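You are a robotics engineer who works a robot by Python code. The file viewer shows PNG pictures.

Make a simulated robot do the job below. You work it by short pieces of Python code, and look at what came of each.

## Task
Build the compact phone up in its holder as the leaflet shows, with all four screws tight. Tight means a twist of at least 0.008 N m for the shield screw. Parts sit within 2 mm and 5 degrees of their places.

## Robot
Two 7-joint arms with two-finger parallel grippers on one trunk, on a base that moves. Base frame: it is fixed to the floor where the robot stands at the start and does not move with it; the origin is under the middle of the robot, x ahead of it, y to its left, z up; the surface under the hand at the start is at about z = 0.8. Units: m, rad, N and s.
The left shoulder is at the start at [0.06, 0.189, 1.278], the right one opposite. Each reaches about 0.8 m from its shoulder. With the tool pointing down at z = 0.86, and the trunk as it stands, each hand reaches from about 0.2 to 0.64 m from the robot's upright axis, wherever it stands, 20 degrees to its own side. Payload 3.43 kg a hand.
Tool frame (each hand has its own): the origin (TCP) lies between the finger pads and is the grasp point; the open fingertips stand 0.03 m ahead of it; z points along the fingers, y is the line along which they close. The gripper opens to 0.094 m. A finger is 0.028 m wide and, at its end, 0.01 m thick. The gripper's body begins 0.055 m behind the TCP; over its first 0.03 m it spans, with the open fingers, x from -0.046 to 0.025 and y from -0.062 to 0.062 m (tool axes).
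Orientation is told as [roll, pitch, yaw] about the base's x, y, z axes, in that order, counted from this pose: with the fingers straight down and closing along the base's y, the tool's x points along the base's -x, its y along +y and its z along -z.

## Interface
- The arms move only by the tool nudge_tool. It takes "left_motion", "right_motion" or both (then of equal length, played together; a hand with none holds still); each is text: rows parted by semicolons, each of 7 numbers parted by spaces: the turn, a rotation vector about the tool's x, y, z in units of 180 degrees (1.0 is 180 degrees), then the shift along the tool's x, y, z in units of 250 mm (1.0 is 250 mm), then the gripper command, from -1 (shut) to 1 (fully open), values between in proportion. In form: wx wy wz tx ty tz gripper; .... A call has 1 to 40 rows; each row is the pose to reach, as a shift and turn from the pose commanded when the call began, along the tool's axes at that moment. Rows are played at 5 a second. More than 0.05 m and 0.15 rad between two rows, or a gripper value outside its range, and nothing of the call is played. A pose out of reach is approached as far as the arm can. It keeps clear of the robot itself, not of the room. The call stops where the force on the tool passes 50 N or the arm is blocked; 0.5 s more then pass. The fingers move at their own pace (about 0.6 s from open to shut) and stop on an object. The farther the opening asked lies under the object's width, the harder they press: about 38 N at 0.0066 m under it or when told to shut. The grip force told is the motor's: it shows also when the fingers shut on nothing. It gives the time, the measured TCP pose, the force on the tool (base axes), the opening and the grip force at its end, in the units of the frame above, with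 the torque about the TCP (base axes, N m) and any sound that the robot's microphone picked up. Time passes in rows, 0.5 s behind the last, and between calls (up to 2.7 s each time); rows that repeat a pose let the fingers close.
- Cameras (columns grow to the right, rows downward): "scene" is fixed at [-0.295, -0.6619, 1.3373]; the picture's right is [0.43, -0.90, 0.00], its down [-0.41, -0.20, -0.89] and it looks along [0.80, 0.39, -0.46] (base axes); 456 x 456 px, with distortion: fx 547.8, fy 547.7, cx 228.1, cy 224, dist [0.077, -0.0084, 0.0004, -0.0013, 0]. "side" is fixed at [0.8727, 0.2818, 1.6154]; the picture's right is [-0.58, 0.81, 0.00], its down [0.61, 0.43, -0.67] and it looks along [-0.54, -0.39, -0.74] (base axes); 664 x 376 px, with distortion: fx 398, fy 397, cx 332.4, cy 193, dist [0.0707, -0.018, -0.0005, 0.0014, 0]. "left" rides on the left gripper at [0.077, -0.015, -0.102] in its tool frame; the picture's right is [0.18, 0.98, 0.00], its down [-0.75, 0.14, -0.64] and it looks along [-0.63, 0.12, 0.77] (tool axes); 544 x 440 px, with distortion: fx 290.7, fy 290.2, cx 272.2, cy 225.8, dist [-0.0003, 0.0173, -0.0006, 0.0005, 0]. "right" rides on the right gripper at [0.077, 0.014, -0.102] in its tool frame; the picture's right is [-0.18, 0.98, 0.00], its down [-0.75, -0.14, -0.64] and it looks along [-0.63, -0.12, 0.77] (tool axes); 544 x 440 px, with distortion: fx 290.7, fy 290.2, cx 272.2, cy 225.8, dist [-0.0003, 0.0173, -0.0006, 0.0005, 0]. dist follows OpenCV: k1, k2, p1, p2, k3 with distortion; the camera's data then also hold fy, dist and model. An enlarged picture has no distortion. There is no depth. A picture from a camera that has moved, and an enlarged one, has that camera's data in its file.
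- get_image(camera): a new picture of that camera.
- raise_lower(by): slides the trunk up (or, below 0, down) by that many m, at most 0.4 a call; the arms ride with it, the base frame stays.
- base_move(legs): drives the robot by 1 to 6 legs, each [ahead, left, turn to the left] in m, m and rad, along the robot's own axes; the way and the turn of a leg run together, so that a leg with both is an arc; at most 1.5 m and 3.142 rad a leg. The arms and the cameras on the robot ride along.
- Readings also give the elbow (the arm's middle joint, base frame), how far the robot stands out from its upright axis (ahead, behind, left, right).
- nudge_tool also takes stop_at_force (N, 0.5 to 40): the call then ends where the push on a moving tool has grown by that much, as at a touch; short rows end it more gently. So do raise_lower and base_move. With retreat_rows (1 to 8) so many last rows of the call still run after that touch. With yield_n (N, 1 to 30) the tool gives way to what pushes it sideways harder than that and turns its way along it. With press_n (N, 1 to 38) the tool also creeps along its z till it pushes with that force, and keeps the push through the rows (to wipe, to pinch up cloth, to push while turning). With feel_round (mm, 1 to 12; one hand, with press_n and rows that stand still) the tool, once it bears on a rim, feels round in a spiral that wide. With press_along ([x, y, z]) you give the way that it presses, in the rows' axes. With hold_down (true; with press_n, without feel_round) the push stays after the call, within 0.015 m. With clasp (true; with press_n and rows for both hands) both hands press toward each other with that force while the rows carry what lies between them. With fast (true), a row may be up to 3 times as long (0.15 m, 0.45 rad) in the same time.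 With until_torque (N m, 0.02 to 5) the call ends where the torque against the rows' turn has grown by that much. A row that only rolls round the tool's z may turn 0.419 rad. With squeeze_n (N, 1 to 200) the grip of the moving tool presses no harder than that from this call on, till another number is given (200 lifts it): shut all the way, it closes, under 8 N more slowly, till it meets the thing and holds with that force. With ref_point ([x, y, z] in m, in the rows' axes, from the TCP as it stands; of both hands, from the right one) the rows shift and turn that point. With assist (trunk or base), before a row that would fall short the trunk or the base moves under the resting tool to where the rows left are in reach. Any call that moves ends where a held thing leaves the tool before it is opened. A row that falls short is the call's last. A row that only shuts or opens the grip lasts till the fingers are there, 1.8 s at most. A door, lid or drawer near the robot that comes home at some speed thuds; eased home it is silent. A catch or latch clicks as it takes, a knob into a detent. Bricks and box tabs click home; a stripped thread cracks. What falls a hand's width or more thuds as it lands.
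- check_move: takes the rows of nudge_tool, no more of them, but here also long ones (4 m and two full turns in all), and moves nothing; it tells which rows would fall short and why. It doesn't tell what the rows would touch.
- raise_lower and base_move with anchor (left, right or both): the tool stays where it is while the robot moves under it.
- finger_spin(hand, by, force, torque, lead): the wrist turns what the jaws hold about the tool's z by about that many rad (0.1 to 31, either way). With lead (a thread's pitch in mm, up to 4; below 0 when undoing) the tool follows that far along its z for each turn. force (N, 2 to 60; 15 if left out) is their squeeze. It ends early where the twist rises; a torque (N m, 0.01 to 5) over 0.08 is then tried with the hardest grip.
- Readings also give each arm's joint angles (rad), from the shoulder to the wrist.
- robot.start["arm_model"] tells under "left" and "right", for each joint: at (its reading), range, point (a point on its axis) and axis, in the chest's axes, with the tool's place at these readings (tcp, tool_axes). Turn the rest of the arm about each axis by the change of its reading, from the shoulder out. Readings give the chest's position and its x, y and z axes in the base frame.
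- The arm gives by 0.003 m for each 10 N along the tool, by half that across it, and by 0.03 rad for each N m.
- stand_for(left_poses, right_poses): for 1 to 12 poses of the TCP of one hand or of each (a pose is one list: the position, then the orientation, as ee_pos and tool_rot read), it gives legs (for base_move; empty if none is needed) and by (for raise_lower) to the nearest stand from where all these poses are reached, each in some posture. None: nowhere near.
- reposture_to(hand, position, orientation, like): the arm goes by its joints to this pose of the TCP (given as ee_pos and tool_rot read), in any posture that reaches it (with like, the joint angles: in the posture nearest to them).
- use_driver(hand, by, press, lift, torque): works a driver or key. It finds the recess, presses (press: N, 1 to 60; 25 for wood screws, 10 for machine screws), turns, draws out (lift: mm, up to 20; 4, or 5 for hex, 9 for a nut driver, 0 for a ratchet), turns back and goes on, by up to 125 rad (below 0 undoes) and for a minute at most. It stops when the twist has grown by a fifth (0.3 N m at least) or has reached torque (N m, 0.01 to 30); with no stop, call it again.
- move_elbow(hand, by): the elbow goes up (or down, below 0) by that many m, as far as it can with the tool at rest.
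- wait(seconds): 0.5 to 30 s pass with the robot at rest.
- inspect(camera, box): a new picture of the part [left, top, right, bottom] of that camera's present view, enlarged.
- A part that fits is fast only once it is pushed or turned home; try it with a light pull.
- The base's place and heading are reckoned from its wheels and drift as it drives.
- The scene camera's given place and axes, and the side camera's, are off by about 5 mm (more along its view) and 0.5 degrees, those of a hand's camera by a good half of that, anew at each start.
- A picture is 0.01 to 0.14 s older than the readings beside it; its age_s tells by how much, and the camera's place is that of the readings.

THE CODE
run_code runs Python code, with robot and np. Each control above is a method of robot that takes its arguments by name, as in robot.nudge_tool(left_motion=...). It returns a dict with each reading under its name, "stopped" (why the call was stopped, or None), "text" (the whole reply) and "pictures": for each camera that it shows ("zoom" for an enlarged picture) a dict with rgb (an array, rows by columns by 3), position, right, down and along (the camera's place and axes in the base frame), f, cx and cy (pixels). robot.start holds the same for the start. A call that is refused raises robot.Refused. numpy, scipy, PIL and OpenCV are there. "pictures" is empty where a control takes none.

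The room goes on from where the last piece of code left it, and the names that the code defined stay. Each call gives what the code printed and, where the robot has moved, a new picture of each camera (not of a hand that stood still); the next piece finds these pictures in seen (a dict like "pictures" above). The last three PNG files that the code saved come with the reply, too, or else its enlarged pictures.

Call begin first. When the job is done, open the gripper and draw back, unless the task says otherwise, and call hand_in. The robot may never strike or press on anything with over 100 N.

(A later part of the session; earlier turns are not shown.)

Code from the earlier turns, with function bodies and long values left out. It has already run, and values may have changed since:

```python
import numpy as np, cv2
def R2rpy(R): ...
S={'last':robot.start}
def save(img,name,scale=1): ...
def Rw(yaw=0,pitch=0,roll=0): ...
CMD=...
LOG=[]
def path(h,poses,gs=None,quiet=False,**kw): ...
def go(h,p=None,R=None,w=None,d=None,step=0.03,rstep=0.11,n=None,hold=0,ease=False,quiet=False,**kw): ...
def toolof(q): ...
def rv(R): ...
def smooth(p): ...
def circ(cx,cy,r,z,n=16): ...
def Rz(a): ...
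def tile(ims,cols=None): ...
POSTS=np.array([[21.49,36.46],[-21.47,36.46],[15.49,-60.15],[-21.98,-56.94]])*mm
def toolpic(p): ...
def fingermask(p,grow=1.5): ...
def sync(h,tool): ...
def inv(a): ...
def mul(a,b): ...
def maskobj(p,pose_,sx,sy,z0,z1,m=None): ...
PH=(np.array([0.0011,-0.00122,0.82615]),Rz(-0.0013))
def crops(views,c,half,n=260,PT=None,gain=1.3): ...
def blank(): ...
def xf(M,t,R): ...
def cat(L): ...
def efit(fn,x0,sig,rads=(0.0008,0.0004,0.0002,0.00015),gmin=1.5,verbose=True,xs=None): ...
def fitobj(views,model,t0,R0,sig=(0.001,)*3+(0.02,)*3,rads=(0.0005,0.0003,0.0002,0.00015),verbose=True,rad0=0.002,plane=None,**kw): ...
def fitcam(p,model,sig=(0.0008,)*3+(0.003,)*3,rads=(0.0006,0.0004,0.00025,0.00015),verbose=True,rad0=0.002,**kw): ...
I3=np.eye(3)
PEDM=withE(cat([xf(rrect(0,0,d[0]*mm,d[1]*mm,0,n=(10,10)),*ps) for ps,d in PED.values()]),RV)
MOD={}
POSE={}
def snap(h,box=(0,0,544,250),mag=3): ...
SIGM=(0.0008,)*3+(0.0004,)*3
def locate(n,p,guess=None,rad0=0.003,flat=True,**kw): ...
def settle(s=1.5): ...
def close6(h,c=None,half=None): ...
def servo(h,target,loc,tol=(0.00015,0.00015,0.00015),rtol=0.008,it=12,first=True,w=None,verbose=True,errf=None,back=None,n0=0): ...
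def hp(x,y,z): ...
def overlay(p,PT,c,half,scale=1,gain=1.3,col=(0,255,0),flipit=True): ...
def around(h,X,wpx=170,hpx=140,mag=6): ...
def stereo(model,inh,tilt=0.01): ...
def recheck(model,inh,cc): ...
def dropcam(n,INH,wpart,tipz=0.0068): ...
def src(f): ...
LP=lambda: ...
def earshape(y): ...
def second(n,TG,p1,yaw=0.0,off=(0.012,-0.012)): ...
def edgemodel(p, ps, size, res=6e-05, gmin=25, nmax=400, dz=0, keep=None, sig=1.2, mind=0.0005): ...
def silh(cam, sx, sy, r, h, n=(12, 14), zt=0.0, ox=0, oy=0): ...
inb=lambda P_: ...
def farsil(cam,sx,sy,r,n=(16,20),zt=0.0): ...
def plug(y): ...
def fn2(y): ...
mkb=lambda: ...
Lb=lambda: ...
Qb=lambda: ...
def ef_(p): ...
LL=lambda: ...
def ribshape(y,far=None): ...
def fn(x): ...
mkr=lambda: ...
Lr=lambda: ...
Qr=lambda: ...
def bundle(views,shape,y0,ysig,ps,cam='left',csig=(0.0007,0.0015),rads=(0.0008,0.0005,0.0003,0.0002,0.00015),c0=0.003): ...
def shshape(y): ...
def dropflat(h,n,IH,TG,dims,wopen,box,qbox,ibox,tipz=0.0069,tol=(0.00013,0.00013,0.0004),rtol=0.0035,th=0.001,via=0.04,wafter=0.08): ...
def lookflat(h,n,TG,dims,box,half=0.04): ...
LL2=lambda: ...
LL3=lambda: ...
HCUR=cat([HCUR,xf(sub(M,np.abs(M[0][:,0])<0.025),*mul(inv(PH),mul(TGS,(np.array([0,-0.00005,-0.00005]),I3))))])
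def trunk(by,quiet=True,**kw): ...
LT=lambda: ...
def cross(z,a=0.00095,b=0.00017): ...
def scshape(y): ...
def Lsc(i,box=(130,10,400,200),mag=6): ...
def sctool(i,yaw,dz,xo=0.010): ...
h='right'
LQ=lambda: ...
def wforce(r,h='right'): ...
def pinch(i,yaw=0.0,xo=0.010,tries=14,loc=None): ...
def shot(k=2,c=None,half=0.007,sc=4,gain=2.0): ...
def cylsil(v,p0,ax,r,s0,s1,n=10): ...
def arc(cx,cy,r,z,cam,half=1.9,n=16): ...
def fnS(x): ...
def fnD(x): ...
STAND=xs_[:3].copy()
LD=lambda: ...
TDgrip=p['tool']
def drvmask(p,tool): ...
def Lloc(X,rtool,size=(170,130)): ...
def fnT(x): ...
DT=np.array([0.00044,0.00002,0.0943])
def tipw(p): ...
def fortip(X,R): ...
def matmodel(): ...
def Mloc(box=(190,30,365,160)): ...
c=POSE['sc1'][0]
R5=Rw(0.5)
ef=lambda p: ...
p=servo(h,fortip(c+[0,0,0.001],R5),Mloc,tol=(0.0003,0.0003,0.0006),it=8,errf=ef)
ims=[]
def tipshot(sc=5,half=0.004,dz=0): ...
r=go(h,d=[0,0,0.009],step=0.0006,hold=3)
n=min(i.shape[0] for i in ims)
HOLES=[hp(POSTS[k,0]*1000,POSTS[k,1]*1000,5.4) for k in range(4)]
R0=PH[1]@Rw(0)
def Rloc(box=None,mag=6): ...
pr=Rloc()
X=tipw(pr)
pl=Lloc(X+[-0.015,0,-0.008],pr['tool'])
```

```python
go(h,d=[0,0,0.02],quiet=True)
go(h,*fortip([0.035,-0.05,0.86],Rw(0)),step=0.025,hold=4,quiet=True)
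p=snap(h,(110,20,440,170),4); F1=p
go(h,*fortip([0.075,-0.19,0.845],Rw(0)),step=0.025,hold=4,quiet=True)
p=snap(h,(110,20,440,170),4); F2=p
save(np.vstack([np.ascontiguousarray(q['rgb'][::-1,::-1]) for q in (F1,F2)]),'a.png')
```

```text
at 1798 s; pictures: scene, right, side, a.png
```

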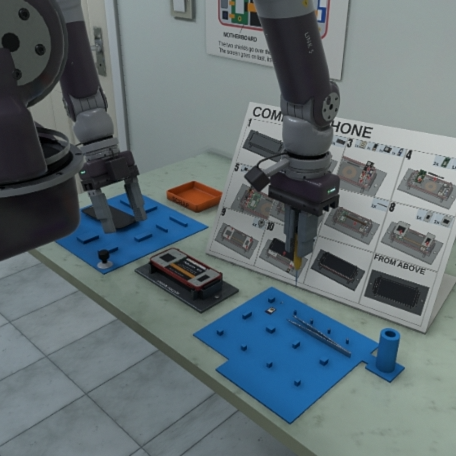

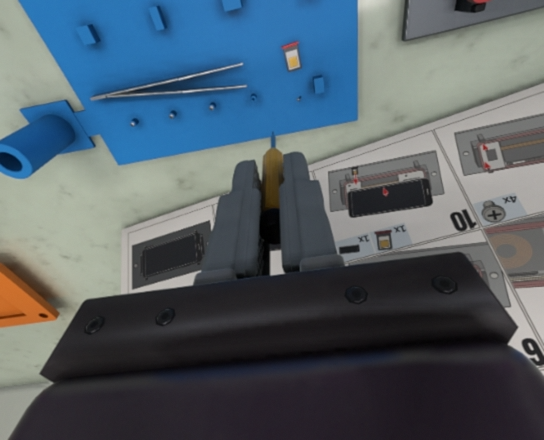

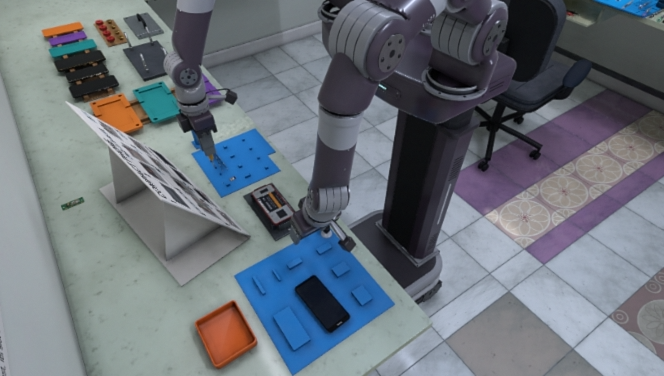

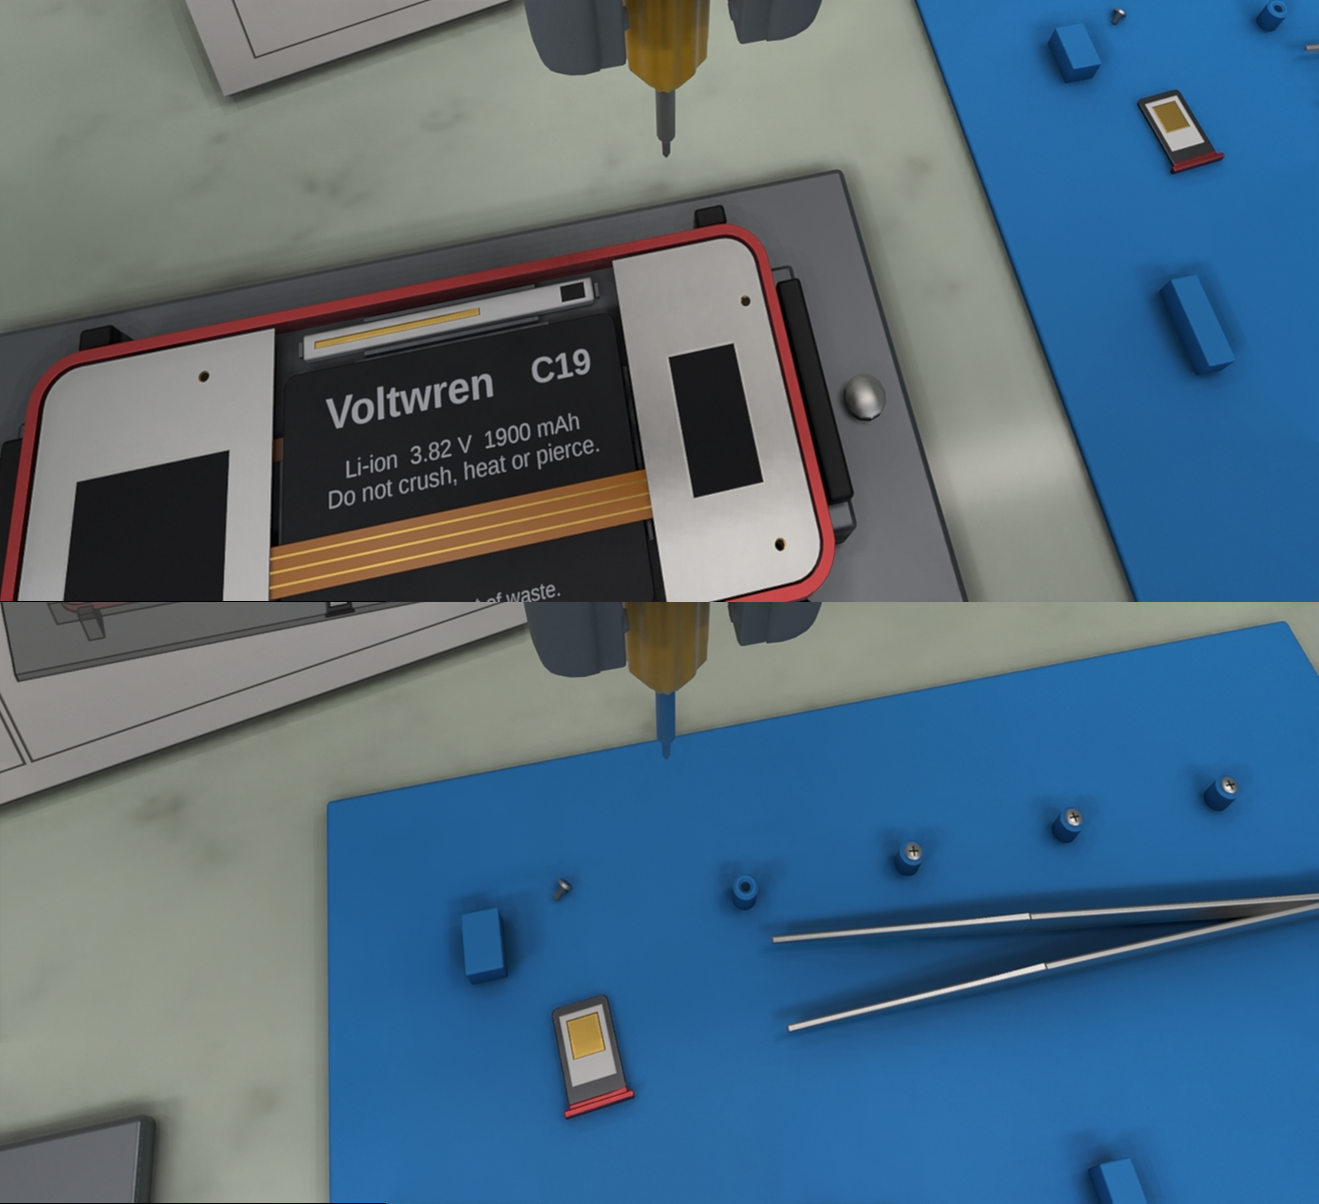

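```python
LEFT=[2,3]; SLV=[0,1,2,3]
def matmodel(): return cat([PEDM]+[xf(MOD['sc'],*POSE['sc%d'%k]) for k in LEFT]+[xf(MOD['sl0'],*POSE['sl%d'%k]) for k in SLV])
def headoff(q=None,dz=-0.0009,rad0=0.002):
    # head centre in the tool frame, assuming it lies dz from the tip along z
    q=close6('right',DT) if q is None else q; q=toolpic(q); q['mask']=np.full(q['rgb'].shape[:2],255,np.uint8); maskobj(q,(DT,I3),0.0018,0.0018,-0.02,-0.0005); smooth(q)
    o=fitobj(q,circ(0,0,0.0016,0.0002,24),DT+[0,0,dz],I3,sig=(0.001,0.001,0.00001,0.0001,0.0001,0.0001),rad0=rad0,verbose=False,rads=(0.0003,0.0002,0.00015))
    return np.round((o[0]-DT)[:2]*1000,2),efit.inl,efit.n
def tiles(ims,k=3):
    n=min(i.shape[0] for i in ims); ims=[i[:n,:n] for i in ims]; ims+=[ims[0]*0]*(-len(ims)%k)
    return np.vstack([np.hstack(ims[i:i+k]) for i in range(0,len(ims),k)])
R0=Rw(0); c=POSE['sc1'][0]
go(h,*fortip(c+[0,0,0.02],R0),step=0.02,quiet=True)
go(h,*fortip(c+[0,0,0.006],R0),step=0.008,hold=4,quiet=True)
p=Mloc(); sync(h,p['tool']); o=locate('sc',p,POSE['sc1'],rad0=0.001); c=o[0]
ef=lambda p:(tipw(p)-(c+[0,0,0.001]),rv(p['tool'][1]@R0.T))
p=servo(h,fortip(c+[0,0,0.001],R0),Mloc,tol=(0.0002,0.0002,0.0006),it=10,errf=ef); sync(h,p['tool'])
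ims=[tipshot()]
r=go(h,d=[0,0,-0.0028],n=3,hold=3,quiet=True); print(np.round(wforce(r),1),headoff()); ims.append(tipshot())
r=go(h,d=[0,0,0.0055],n=12,hold=2,quiet=True); print(np.round(wforce(r),1),headoff()); ims.append(tipshot())
save(tiles(ims),'a.png')
```

```text
obj inl 0/0 [  60.49 -234.33  812.05] rpy [0. 0. 0.] sd [ 2.    2.    0.03  0.2   0.2  50.  ]
   servo True n=3 [[0.58, -0.49, 0.76], ['again', -0.04, -0.05, 0.07]] turn [-2.9  0.1  2.2] fit 0.84 25s
[ 0.2 -0.3  2.3] (array([0.28, 0.17]), 18, 18)
[ 0.2 -0.4 -0.1] (array([-0.59,  0.84]), 4, 13)
at 1809 s; pictures: scene, right, side, a.png
```

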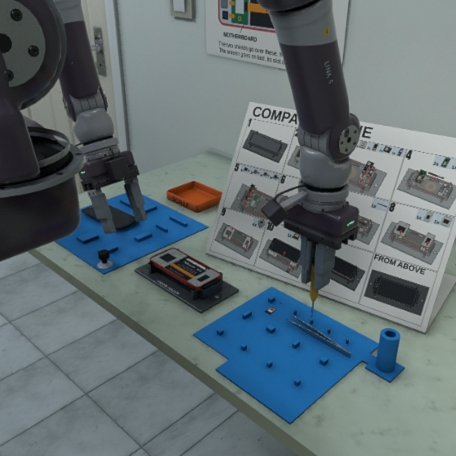

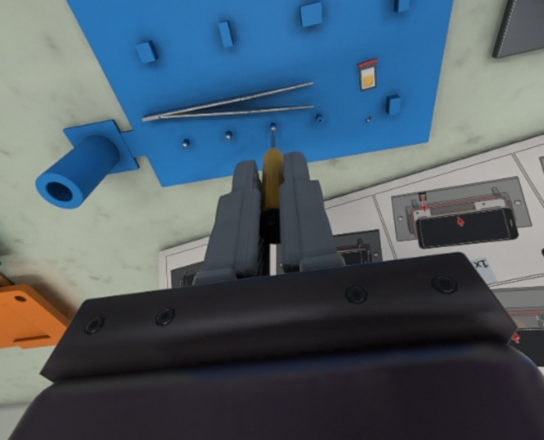

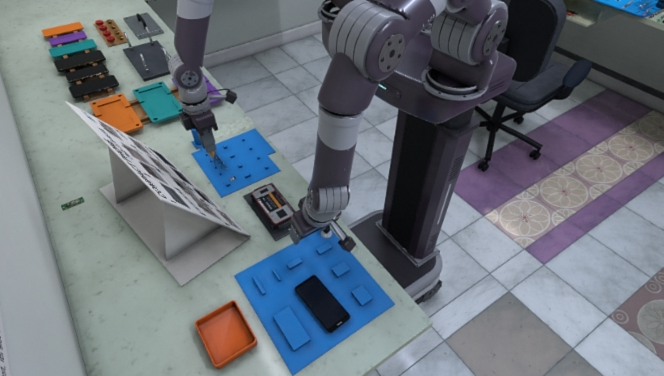

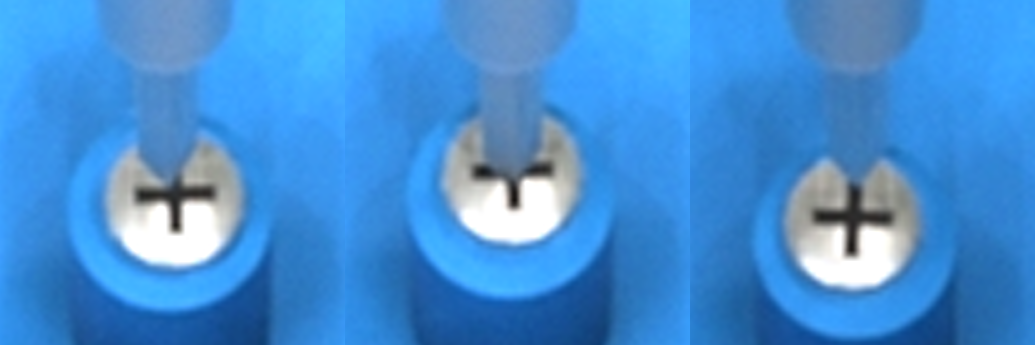

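```python
def rel_go(d=(0,0,0),dyaw=0,n=None,hold=2,**kw):
    X=mul(CMD['right'],(DT,I3))[0]+np.array(d); R=Rz(dyaw)@CMD['right'][1]
    return go('right',*fortip(X,R),n=n,hold=hold,rstep=0.1,quiet=True,**kw)
r=rel_go([0,0,-0.0057],n=6,hold=3); print(np.round(wforce(r),1),headoff()); ims=[tipshot()]
r=rel_go(dyaw=-1.1); print(np.round(wforce(r),1),headoff()); ims.append(tipshot())
r=rel_go([0,0,0.0065],n=12); print(np.round(wforce(r),1),headoff()); ims.append(tipshot())
settle(5); print(headoff()); ims.append(tipshot())
settle(10); print(headoff()); ims.append(tipshot())
r=rel_go([0,0,0.001],n=2); print(headoff()); ims.append(tipshot())
save(tiles(ims),'a.png')
```

```text
[-0.1 -0.1  2.4] (array([0.29, 0.16]), 18, 18)
[-0.7 -0.2  3. ] (array([0.25, 0.07]), 14, 18)
[-0.3  0.5  0.1] (array([ 0.75, -0.58]), 7, 18)
(array([ 0.87, -0.85]), 6, 16)
(array([ 0.36, -0.67]), 6, 15)
(array([-0.16,  0.94]), 5, 16)
at 1832 s; pictures: scene, right, side, a.png
```

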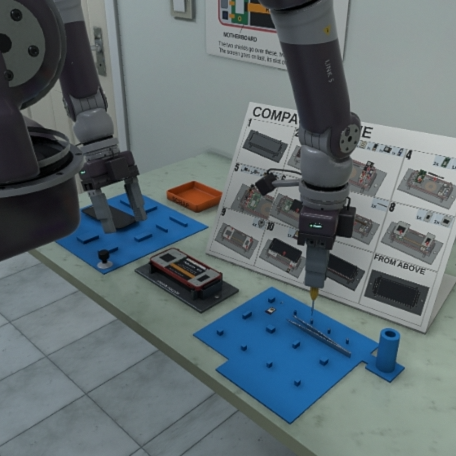

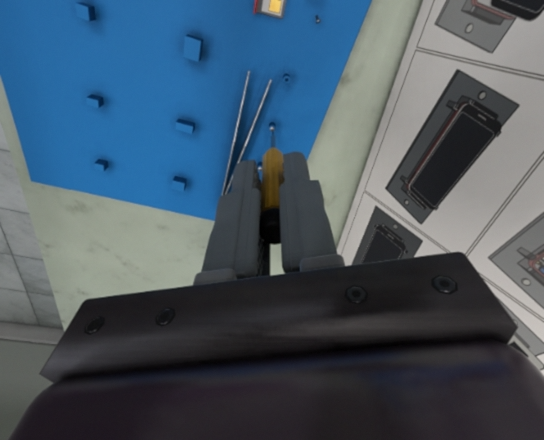

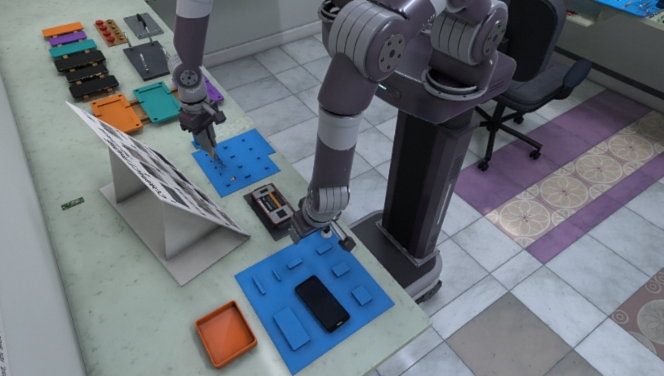

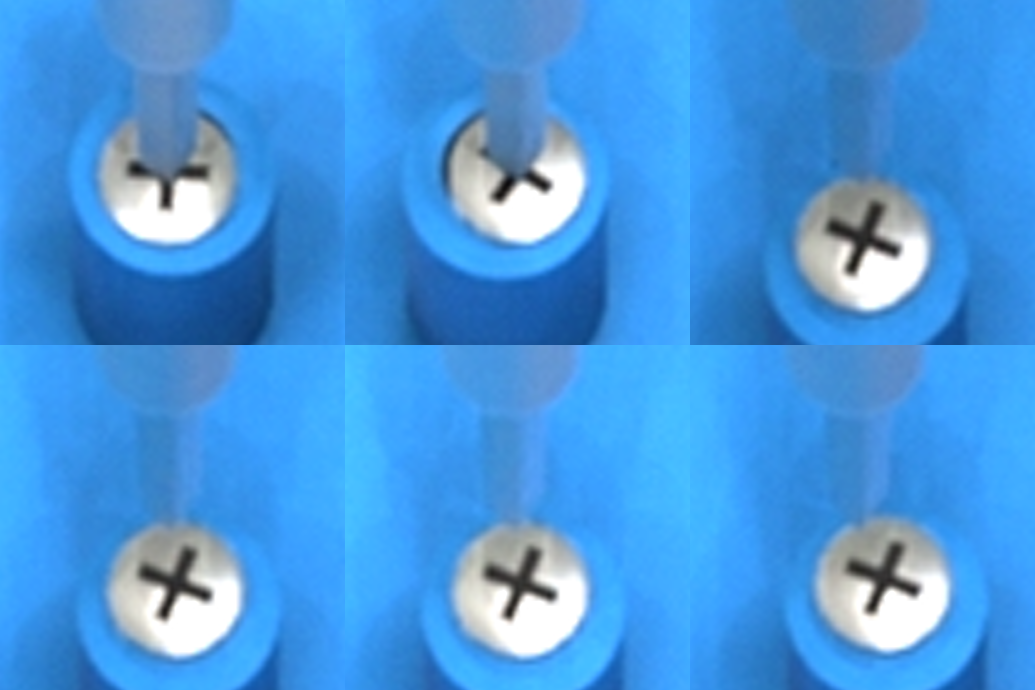

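```python
r=rel_go([0,0,-0.0045],n=4); p=Mloc(); print(p['q_fit'],np.round((tipw(p)-c)*1000,2))
r=rel_go([0,0,-0.0036],n=4,hold=3); print(np.round(wforce(r),1),headoff()); ims=[tipshot()]
for k in range(8):
    r=rel_go(dyaw=0.3); print(round(R2rpy(CMD[h][1])[2],2),np.round(wforce(r),1),r['right_wrist_torque'],headoff()); ims.append(tipshot())
save(tiles(ims),'a.png')
```

```text
0.9615384615384616 [0.25 0.68 1.2 ]
[-0.3 -0.5  5. ] (array([0.3 , 0.12]), 19, 19)
-0.8 [-0.3  0.2  5.2] [-0.01, 0.01, 0.02] (array([0.31, 0.11]), 19, 19)
-0.5 [ 0.2 -0.1  4.6] [0.0, -0.02, -0.02] (array([0.33, 0.11]), 19, 19)
-0.2 [-0.1  0.   4.7] [0.02, 0.0, 0.0] (array([0.33, 0.13]), 19, 19)
0.1 [-0.   0.1  4.6] [-0.04, -0.02, 0.0] (array([0.3 , 0.15]), 18, 18)
0.4 [-0.1  0.9  5.1] [-0.06, 0.01, -0.01] (array([0.32, 0.14]), 18, 19)
0.7 [-0.1 -0.4  5. ] [-0.01, -0.02, 0.0] (array([0.34, 0.12]), 19, 19)
1.0 [-0.4  0.1  4.9] [0.0, 0.0, 0.0] (array([0.35, 0.13]), 18, 19)
1.3 [-0.4  0.6  5. ] [0.09, 0.05, -0.02] (array([0.36, 0.14]), 15, 19)
at 1845 s; pictures: scene, right, side, a.png
```

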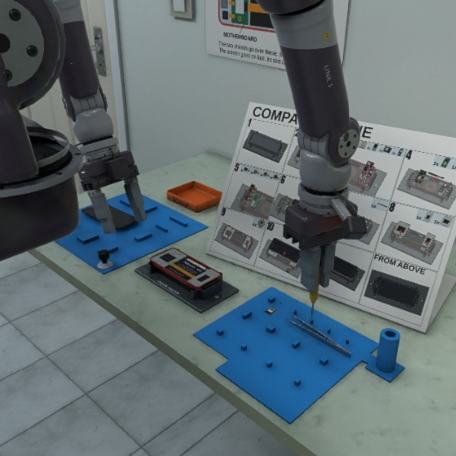

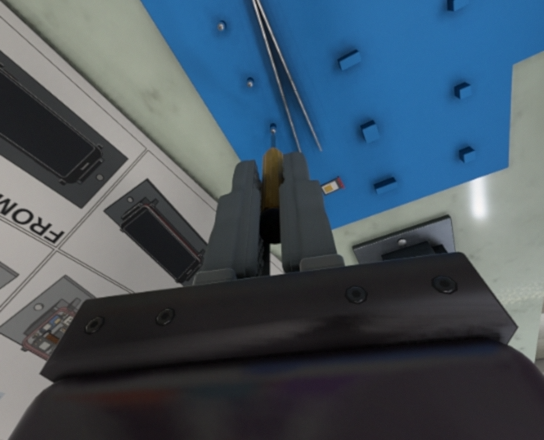

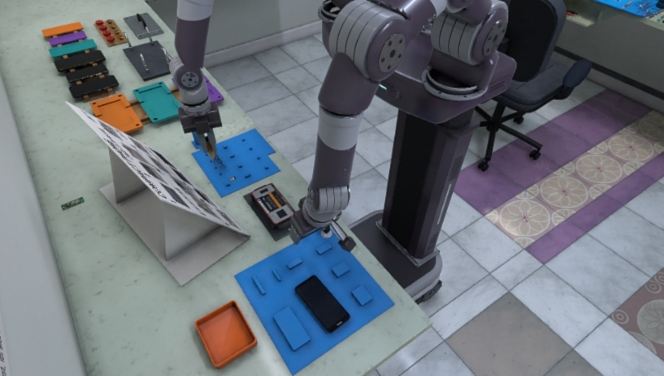

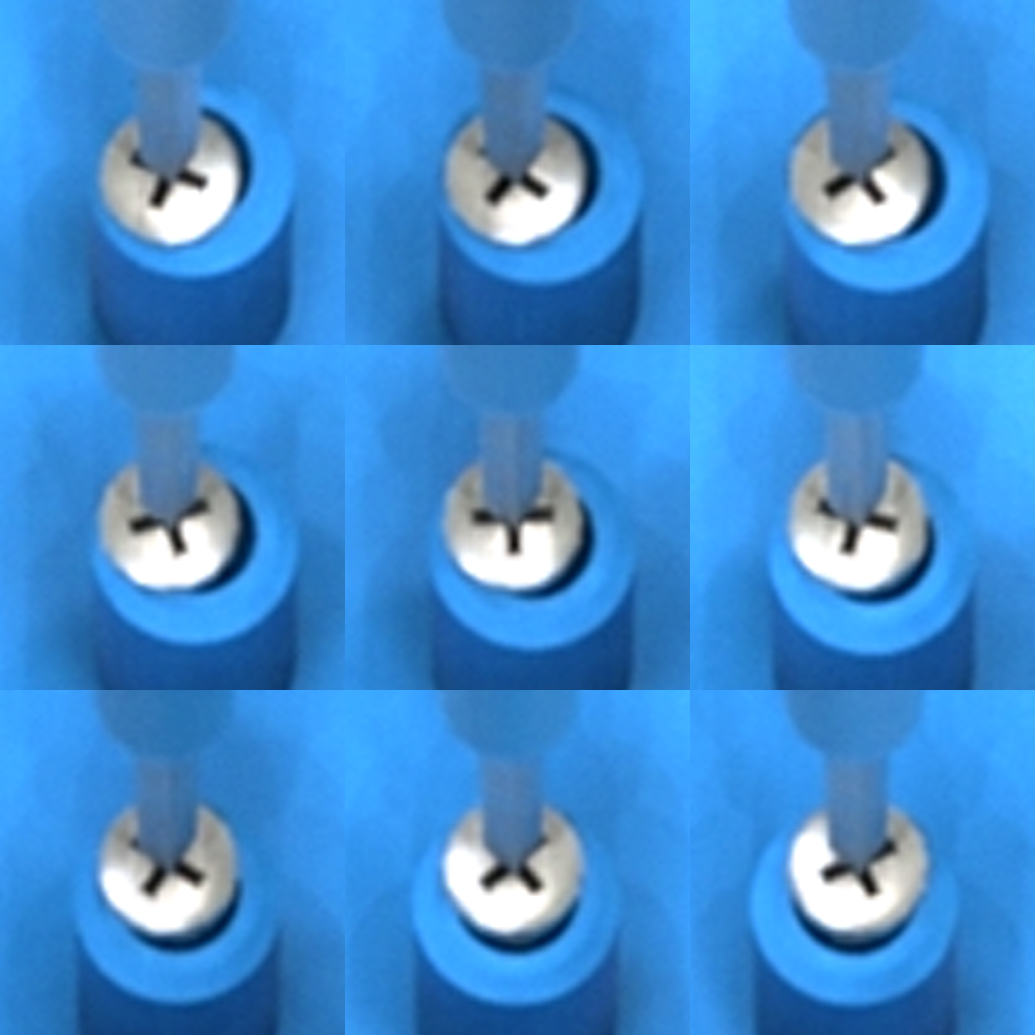

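```python
r=rel_go([-0.00015,-0.0006,0],dyaw=-1.3,hold=3); print(np.round(wforce(r),1),headoff()); ims=[tipshot()]
p=Mloc(); print(np.round((tipw(p)-c)*1000,2))
for k in range(8):
    r=rel_go([0,0,0.0006],n=2,hold=2); p=Mloc(); print(np.round(wforce(r),1),np.round((tipw(p)-c)*1000,2),headoff()); ims.append(tipshot())
save(tiles(ims),'a.png')
```

```text
[-0.3  0.4  5.2] (array([0.03, 0.32]), 18, 18)
[ 0.26  0.06 -0.74]
[-0.4  0.6  5.4] [ 0.25  0.06 -0.73] (array([0.03, 0.32]), 17, 17)
[0.4 0.4 2.8] [ 0.25  0.07 -0.75] (array([0.03, 0.31]), 18, 18)
[0.3 0.2 0.5] [ 0.08 -0.6  -0.71] (array([0.02, 0.31]), 18, 18)
[-0.4  0.3 -0.1] [ 0.27 -0.7  -0.67] (array([0.06, 0.33]), 17, 17)
[ 0.1 -0.5  0.1] [-0.13 -0.82  0.29] (array([0.16, 0.64]), 14, 15)
[0.3 0.4 0. ] [-0.14 -0.81  0.33] (array([0.15, 0.64]), 15, 15)
[ 0.  -0.  -0.1] [ 0.42 -1.08  1.42] (array([0.43, 1.48]), 5, 18)
[ 0.  -0.3 -0. ] [-0.05 -1.15  2.49] (array([0.4 , 1.31]), 4, 18)
at 1855 s; pictures: scene, right, side, a.png
```

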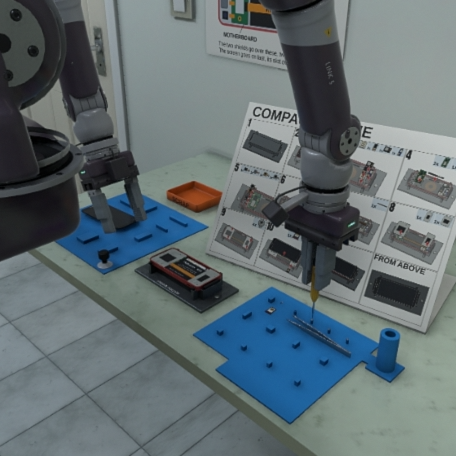

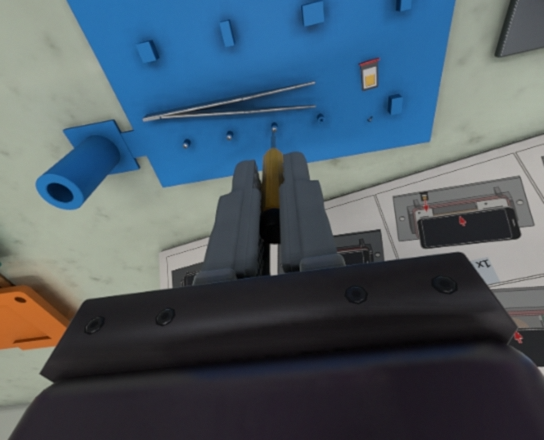

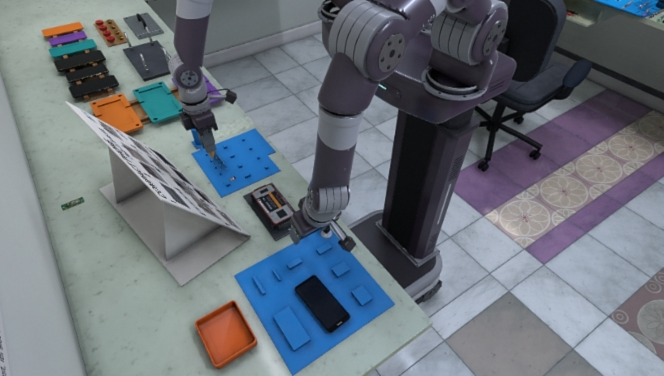

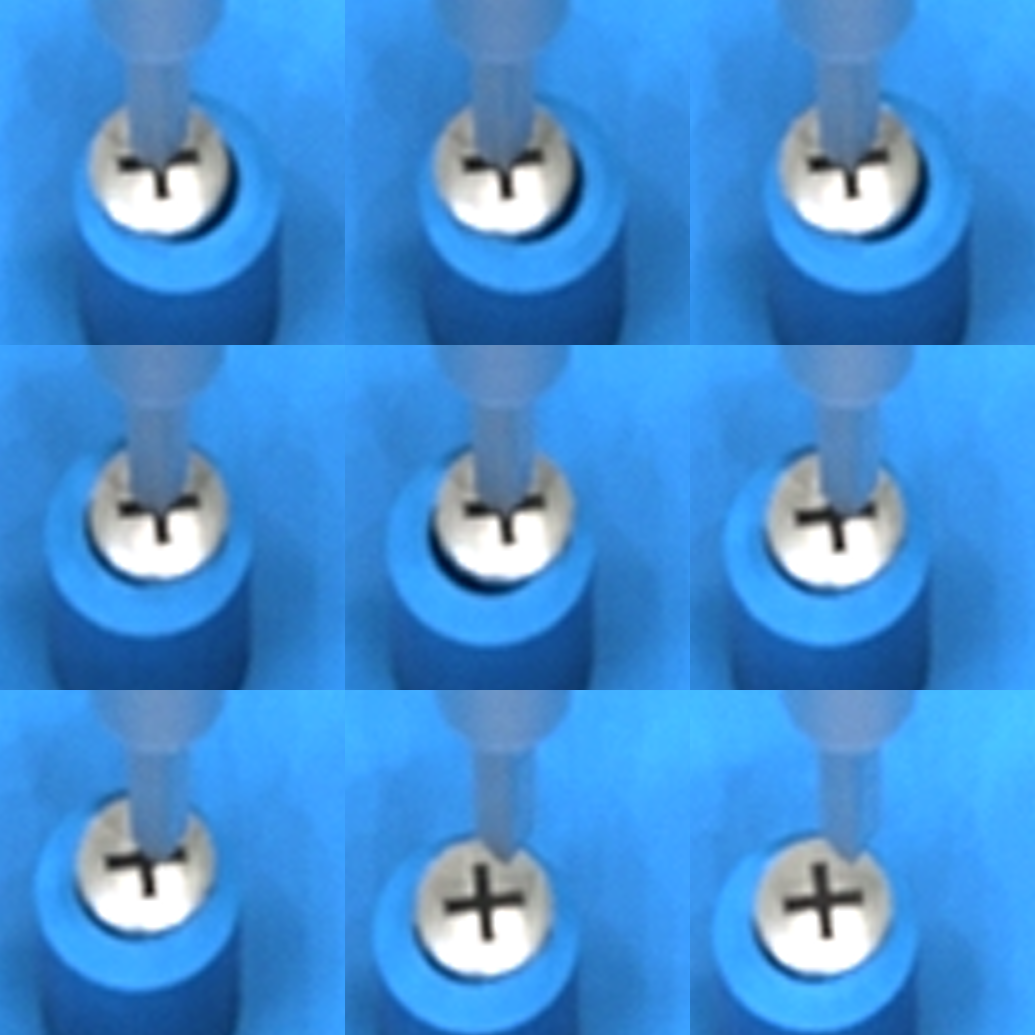

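```python
DT=DT+np.array([-0.0001,0.0002,-0.0003])
R5=Rw(1.2); go(h,*fortip(c+[0,0,0.004],R5),hold=3,quiet=True)
p=Mloc(); sync(h,p['tool']); ef=lambda p:(tipw(p)-(c+[0,0,0.001]),rv(p['tool'][1]@R5.T))
p=servo(h,fortip(c+[0,0,0.001],R5),Mloc,tol=(0.00025,0.00025,0.0006),it=8,errf=ef); sync(h,p['tool'])
r=go(h,*fortip(c+[0,0,-0.0018],R5),n=3,hold=3,quiet=True); print(np.round(wforce(r),1),headoff()); ims=[tipshot()]
r=rel_go(dyaw=-2.3,hold=3); print(np.round(wforce(r),1),headoff()); ims.append(tipshot())
r=rel_go([0,0,0.0075],n=14); print(np.round(wforce(r),1),headoff()); ims.append(tipshot())
save(tiles(ims),'a.png')
```

```text
servo False n=9 [[0.08, -0.68, -0.15], [0.3, 0.33, 0.45]] turn [-3.   0.8 -0.6] fit 0.91 91s
[0.4 1.1 4.4] (array([ 1.16, -0.01]), 13, 19)
[ 0.7 -1.2  4.5] (array([ 0.07, -0.  ]), 16, 18)
[ 0.1 -0.2 -0. ] (array([0.85, 1.36]), 6, 18)
at 1886 s; pictures: scene, right, side, a.png
```

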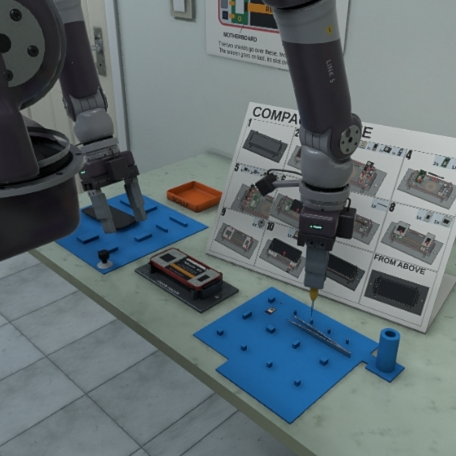

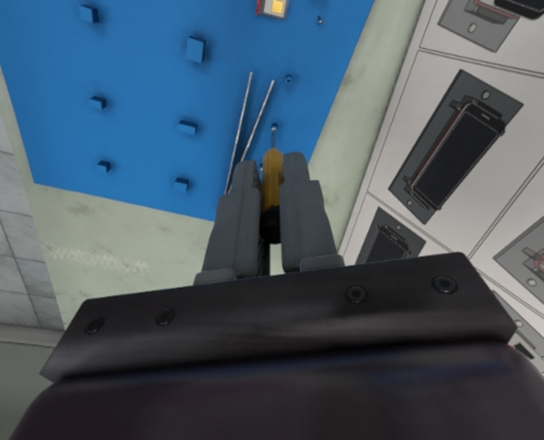

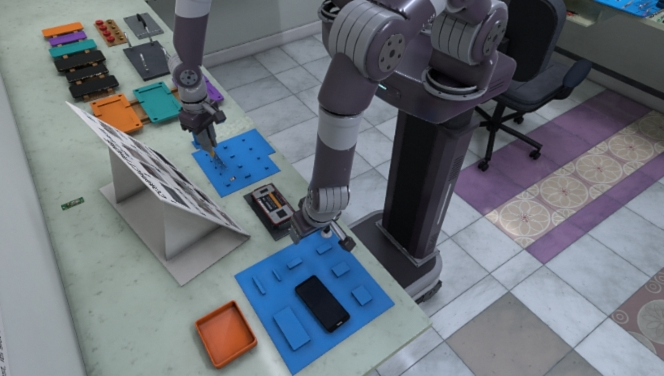

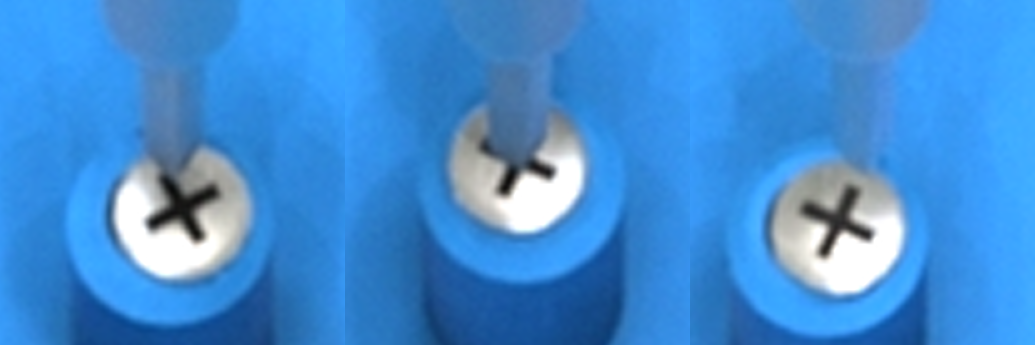

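```python
idx=[i for i,e in enumerate(LOG) if e[0]=='left'][-1]
for e in LOG[idx-3:idx+5]: print(e[0],np.round(e[1][0]*1000,1),np.round((e[2][0]-e[1][0])*1000,1),e[3])
```

```text
right [  60.8 -234.6  904.2] [0.  0.1 1.9] [0.0329, -0.0962, 1.2739]
right [  60.7 -234.7  904.2] [0.2 0.2 1.9] [0.0329, -0.0961, 1.2739]
right [  60.7 -234.7  913.2] [ 0.5 -0.7  0.4] [0.0331, -0.0966, 1.2739]
left [-12.  160.  886.7] [-2.6 -1.   0.2] [0.0331, -0.0966, 1.2739]
right [  60.7 -234.7  943.2] [-1.3 -0.4  0.5] [0.033, -0.0963, 1.2739]
right [  40.4 -100.   954.3] [-0.5 -0.5  0.1] [0.0332, -0.0959, 1.2739]
right [ 23.1  35.2 950.8] [-0.2 -1.1  0.1] [0.0339, -0.095, 1.2733]
right [ 23.1  35.2 934.8] [ 0.9 -1.6 -0.4] [0.0339, -0.0951, 1.2733]
at 1886 s; pictures: none, as the robot has not moved
```

```python
ims=[]; y=-0.3
go(h,*fortip(c+[0,0,0.003],Rw(y)),hold=3,quiet=True); p=Mloc(); sync(h,p['tool'])
errs=[]
for k in range(12):
    R=Rw(y+k*np.pi/24)
    dn=fortip(c+[0,0,-0.0012],R); up=fortip(c+[0,0,0.0013],R); mid=fortip(c+[0,0,0.0002],R)
    r=path(h,[up,up,mid,mid]+[dn]*5,quiet=True); F=wforce(r); h1=headoff()
    r=path(h,[fortip(c+[0,0,z],R) for z in (-0.0008,-0.0004,0,0.0004,0.0008)]+[up]*4,quiet=True)
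    p=Mloc(); e=tipw(p)-c-[0,0,0.0013]; CMD[h]=(CMD[h][0]+0.35*e,CMD[h][1])
    print(k,'F',np.round(F,1),'seated',h1[0],'| up',np.round((tipw(p)-c)*1000,2),headoff()); ims.append(tipshot(4,0.0035))
save(tiles(ims,6),'a.png')
```

```text
0 F [-0.3  0.7  1.6] seated [0.08 0.02] | up [0.03 0.18 0.61] (array([0.15, 0.02]), 18, 18)
1 F [-0.   0.2  2.2] seated [0.09 0.03] | up [ 0.22 -0.09  1.68] (array([1.05, 0.17]), 19, 19)
2 F [0.6 0.5 2.2] seated [0.06 0.02] | up [ 0.11 -0.51  0.62] (array([0.64, 0.58]), 18, 18)
3 F [0.2 0.2 1.5] seated [0.04 0.01] | up [ 0.8  -0.29  1.64] (array([-0.33, -0.22]), 4, 15)
4 F [0.  0.1 0.6] seated [ 0.06 -0.02] | up [0.09 0.57 0.63] (array([ 0.72, -0.35]), 18, 18)
5 F [-0.2 -0.4  1. ] seated [ 0.05 -0.  ] | up [-0.21  0.13  1.61] (array([0.73, 0.02]), 18, 18)
6 F [-0.1  0.1  2.4] seated [ 0.07 -0.01] | up [0.14 0.02 0.58] (array([ 0.17, -0.  ]), 18, 18)
7 F [-0.   0.   0.9] seated [ 0.08 -0.  ] | up [-0.52  0.01  1.58] (array([ 0.37, -0.27]), 18, 18)
8 F [0.3 0.  0.2] seated [ 0.13 -0.09] | up [-0.2  -0.61  1.77] (array([0.24, 0.63]), 15, 16)
9 F [ 0.2 -0.1  1.9] seated [0.57 0.5 ] | up [0.65 0.1  0.81] (array([1.04, 0.72]), 14, 18)
10 F [-0.3 -0.7  3.1] seated [0.94 0.44] | up [0.44 0.3  1.06] (array([1.12, 0.5 ]), 11, 19)
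11 F [ 0.2  0.1 -0. ] seated [ 0.31 -0.12] | up [-0.62  0.56  0.78] (array([ 0.61, -0.47]), 14, 17)
at 1935 s; pictures: scene, right, side, a.png
```

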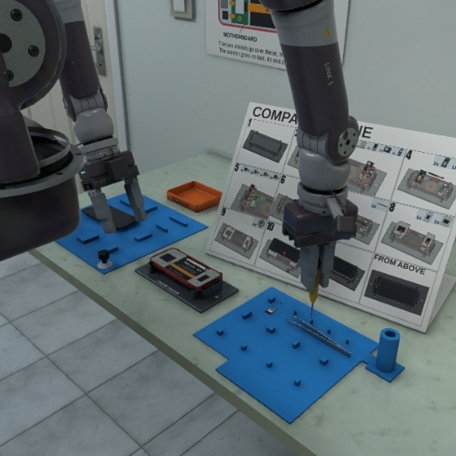

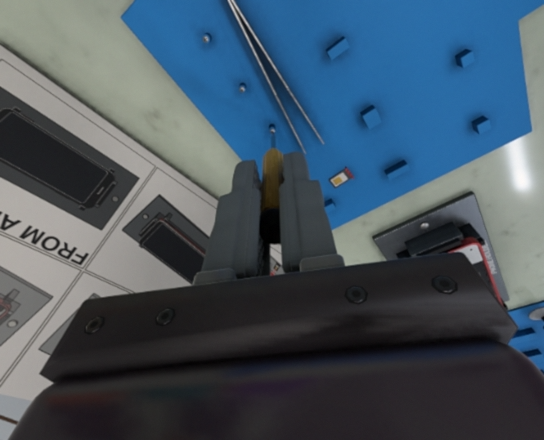

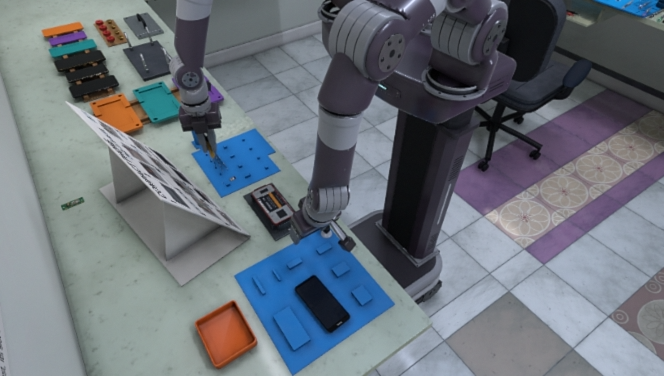

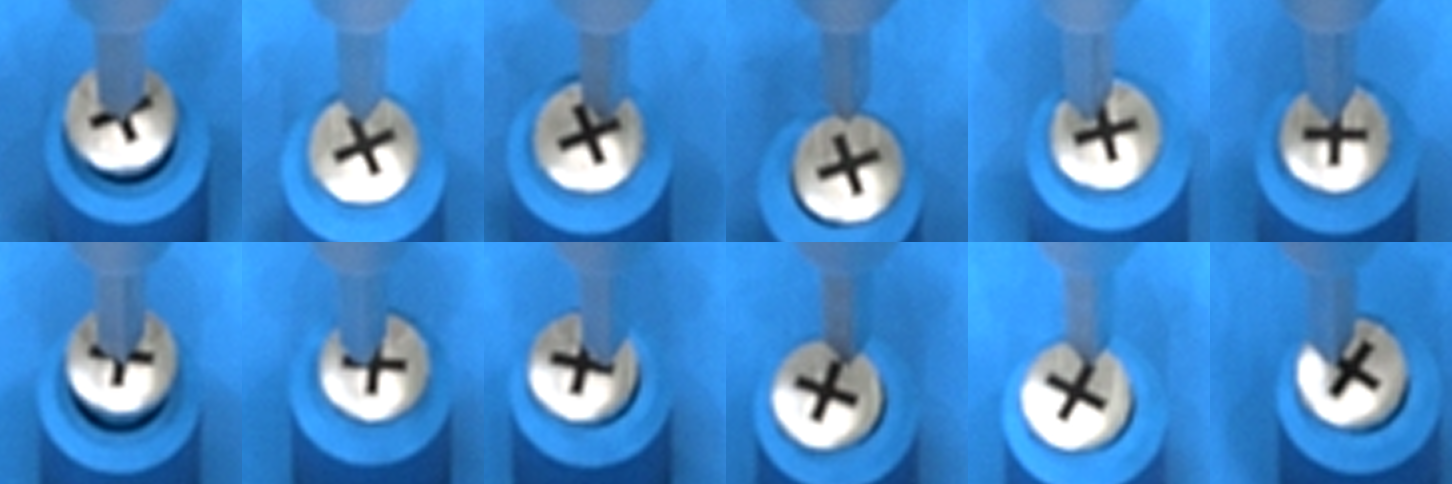

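```python
R=Rw(0.2); go(h,*fortip(c+[0,0,0.003],R),hold=3,quiet=True); p=Mloc(); sync(h,p['tool'])
def seatbit(c,R,tries=10,ztarget=-0.0010):
    dn=fortip(c+[0,0,ztarget],R); up=fortip(c+[0,0,0.001],R); mid=fortip(c+[0,0,0.0001],R)
    for k in range(tries):
        r=path(h,[up,up,mid]+[dn]*5,quiet=True); F=wforce(r); p=Mloc(); e=tipw(p)-c; ho=headoff()[0]
        ok=np.hypot(ho[0]-0.07,ho[1])<0.1 and np.hypot(e[0],e[1])<0.00028 and np.hypot(F[0],F[1])<0.5 and F[2]<2.2
        print('   seat',np.round(e*1000,2),np.round(F,1),ho,ok)
        if ok: return p
        d=np.r_[e[:2]-F[:2]*0.00025,(e[2]-F[2]*0.0003)-ztarget]; CMD[h]=(CMD[h][0]+d/(k+2.5),CMD[h][1])
ims=[]
for mode in ['trunk','row','trunk','row']:
    p=seatbit(c,R)
    if p is None: continue
    if mode=='trunk': trunk(0.006)
    else: go(h,d=[0,0,0.006],n=1,hold=2,quiet=True)
    p=Mloc(); ho=headoff(); print(mode,np.round((tipw(p)-c)*1000,2),ho); ims.append(tipshot(4,0.005,0.002))
    if np.hypot(*ho[0])<0.3 and ho[1]>12: break
save(tiles(ims,4),'a.png')
```

```text
seat [-0.03 -0.44 -0.44] [0.2 0.4 0.5] [0.1  0.05] False
   seat [-0.09 -0.28 -0.4 ] [-0.2  0.7  1.7] [ 0.1  -0.01] False
   seat [-0.41  0.22 -0.46] [-1.4  0.1  2.4] [0.13 0.03] False
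   seat [ 0.36  0.04 -0.42] [0.2 0.4 2.3] [ 0.18 -0.01] False
   seat [-0.07 -0.02 -0.42] [0.1 0.5 1.2] [0.13 0.03] True
trunk [-0.28  0.34  5.07] (array([0.91, 2.19]), 3, 21)
   seat [-0.52  0.26  0.  ] [-0.2  0.3  2.9] [-0.09 -0.42] False
   seat [-0.2   0.   -0.35] [ 0.2 -0.1  0.3] [0.15 0.02] True
row [-0.05  0.45  4.78] (array([0.66, 2.02]), 3, 20)
   seat [ 0.07 -0.14 -0.43] [-0.4 -1.1  2.1] [ 0.16 -0.03] False
   seat [-0.27  0.21 -0.42] [-0.6  0.6  1.4] [0.16 0.03] False
   seat [ 0.06 -0.19 -0.45] [ 0.1 -0.1  2.3] [0.15 0.  ] False
   seat [ 0.04 -0.32 -0.44] [0.6 0.3 2.4] [ 0.15 -0.  ] False
   seat [ 0.03 -0.23 -0.45] [ 0.3 -0.2  2.1] [ 0.16 -0.02] True
trunk [ 0.07 -0.33  4.32] (array([0.51, 1.93]), 3, 19)
   seat [ 0.54 -0.58 -0.02] [-0.7  0.2  2.9] [0.86 0.72] False
   seat [ 0.22  0.02 -0.4 ] [-0.3  0.   2.6] [ 0.19 -0.01] False
   seat [ 0.45 -0.18 -0.45] [ 0.7 -0.2  1.9] [ 0.21 -0.  ] False
   seat [-0.27  0.19 -0.39] [0.6 0.3 1.8] [ 0.15 -0.  ] False
   seat [-0.21 -0.39 -0.41] [ 0.2 -0.   2.4] [ 0.19 -0.01] False
   seat [-0.36  0.21 -0.44] [-0.8  0.1  2.2] [0.21 0.01] False
   seat [-0.08 -0.05 -0.44] [0.3 0.4 2.4] [ 0.21 -0.01] False
   seat [-0.29  0.04 -0.42] [ 0.1 -0.5  2.7] [ 0.2  -0.03] False
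   seat [-0.24 -0.04 -0.42] [ 0.6 -0.1  1.9] [ 0.2  -0.03] False
   seat [-0.77 -0.08 -0.44] [-1.3  0.3  2.6] [ 0.25 -0.01] False
at 1978 s; pictures: scene, right, left, side, a.png
```

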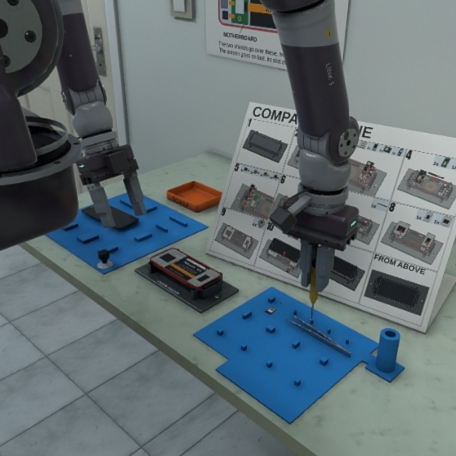

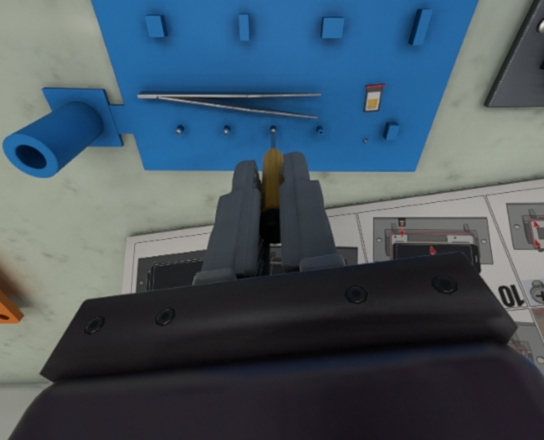

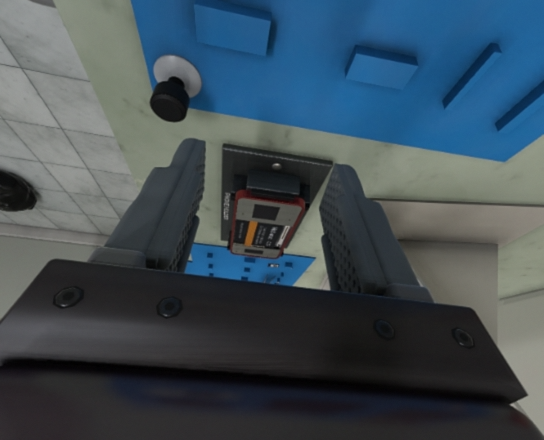

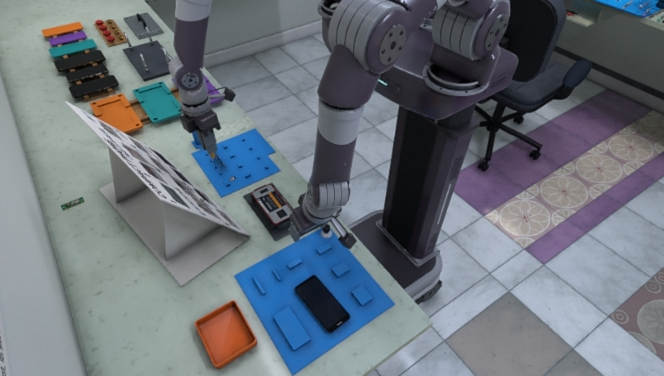

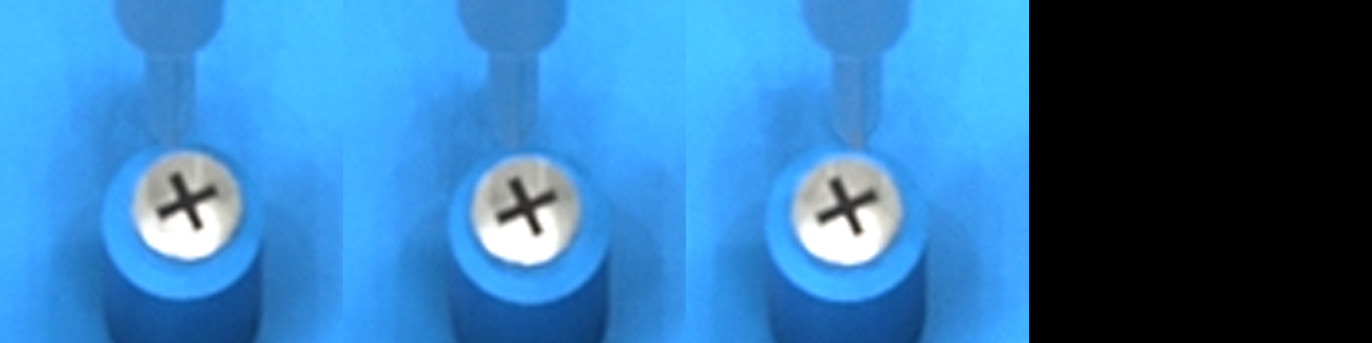

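```python
LEFT=[1,2,3]; LMs=['sc2','sc3','sl1','sl2','sl3']
def LD():
    p=snap('right',(215,30,420,200),5); p['mask']=fingermask(p)
    if S['last']['right_gripper_width']<0.016: drvmask(p,toolof(p))
    return fitcam(p,cat([PEDM]+[xf(MOD[n],*POSE[n]) for n in LMs+['stand']]),sig=SIGM,verbose=False,rad0=0.003)
def putdriver():
    h='right'; X=mul(CMD[h],(DT,I3))[0]
    go(h,d=[0,0,max(0.0,0.885-X[2])],step=0.015,quiet=True)
    T=(np.r_[STAND[:2]+[0.0002,-0.0002],TDgrip[0][2]],Rw(0))
    go(h,T[0]+[0,0,0.078],T[1],step=0.02,hold=4,quiet=True)
    p=LD(); print(p['q_fit'],np.round((p['tool'][0]-CMD[h][0])*1000,2)); assert p['q_fit']>0.5; sync(h,p['tool'])
    go(h,T[0]+[0,0,0.036],T[1],step=0.008,hold=4,quiet=True); p=LD(); assert p['q_fit']>0.5; e=p['tool'][0]-CMD[h][0]; print(np.round(e*1000,2)); CMD[h]=(CMD[h][0]+0.7*e,CMD[h][1])
    r=go(h,T[0]+[0,0,0.002],T[1],step=0.003,hold=3,stop_at_force=6)
    assert not r['stopped']
    for k in range(6):
        r=go(h,d=[0,0,-0.0008],n=1,hold=3,quiet=True); F=wforce(r)
        if F[2]>0.8: break
    print(k,np.round(F,1))
    go(h,w=0.028,n=1,hold=3,quiet=True); go(h,d=[0,0,0.065],step=0.012,hold=2,quiet=True)
putdriver(); blank()
```

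```text
0.6428571428571429 [-1.13  0.42  0.29]
[-0.31 -0.92 -0.59]
R t=1987 cmd [  55.43 -366.51  900.19] [ 0.  0. -0.] rd-cmd [-0.   1.   0.2] F [ 0.1 -0.4 -0.1] w=12.6 gf=33.7  
2 [0.3 0.2 1.6]
at 1993 s; pictures: scene, right, side, z.png
```

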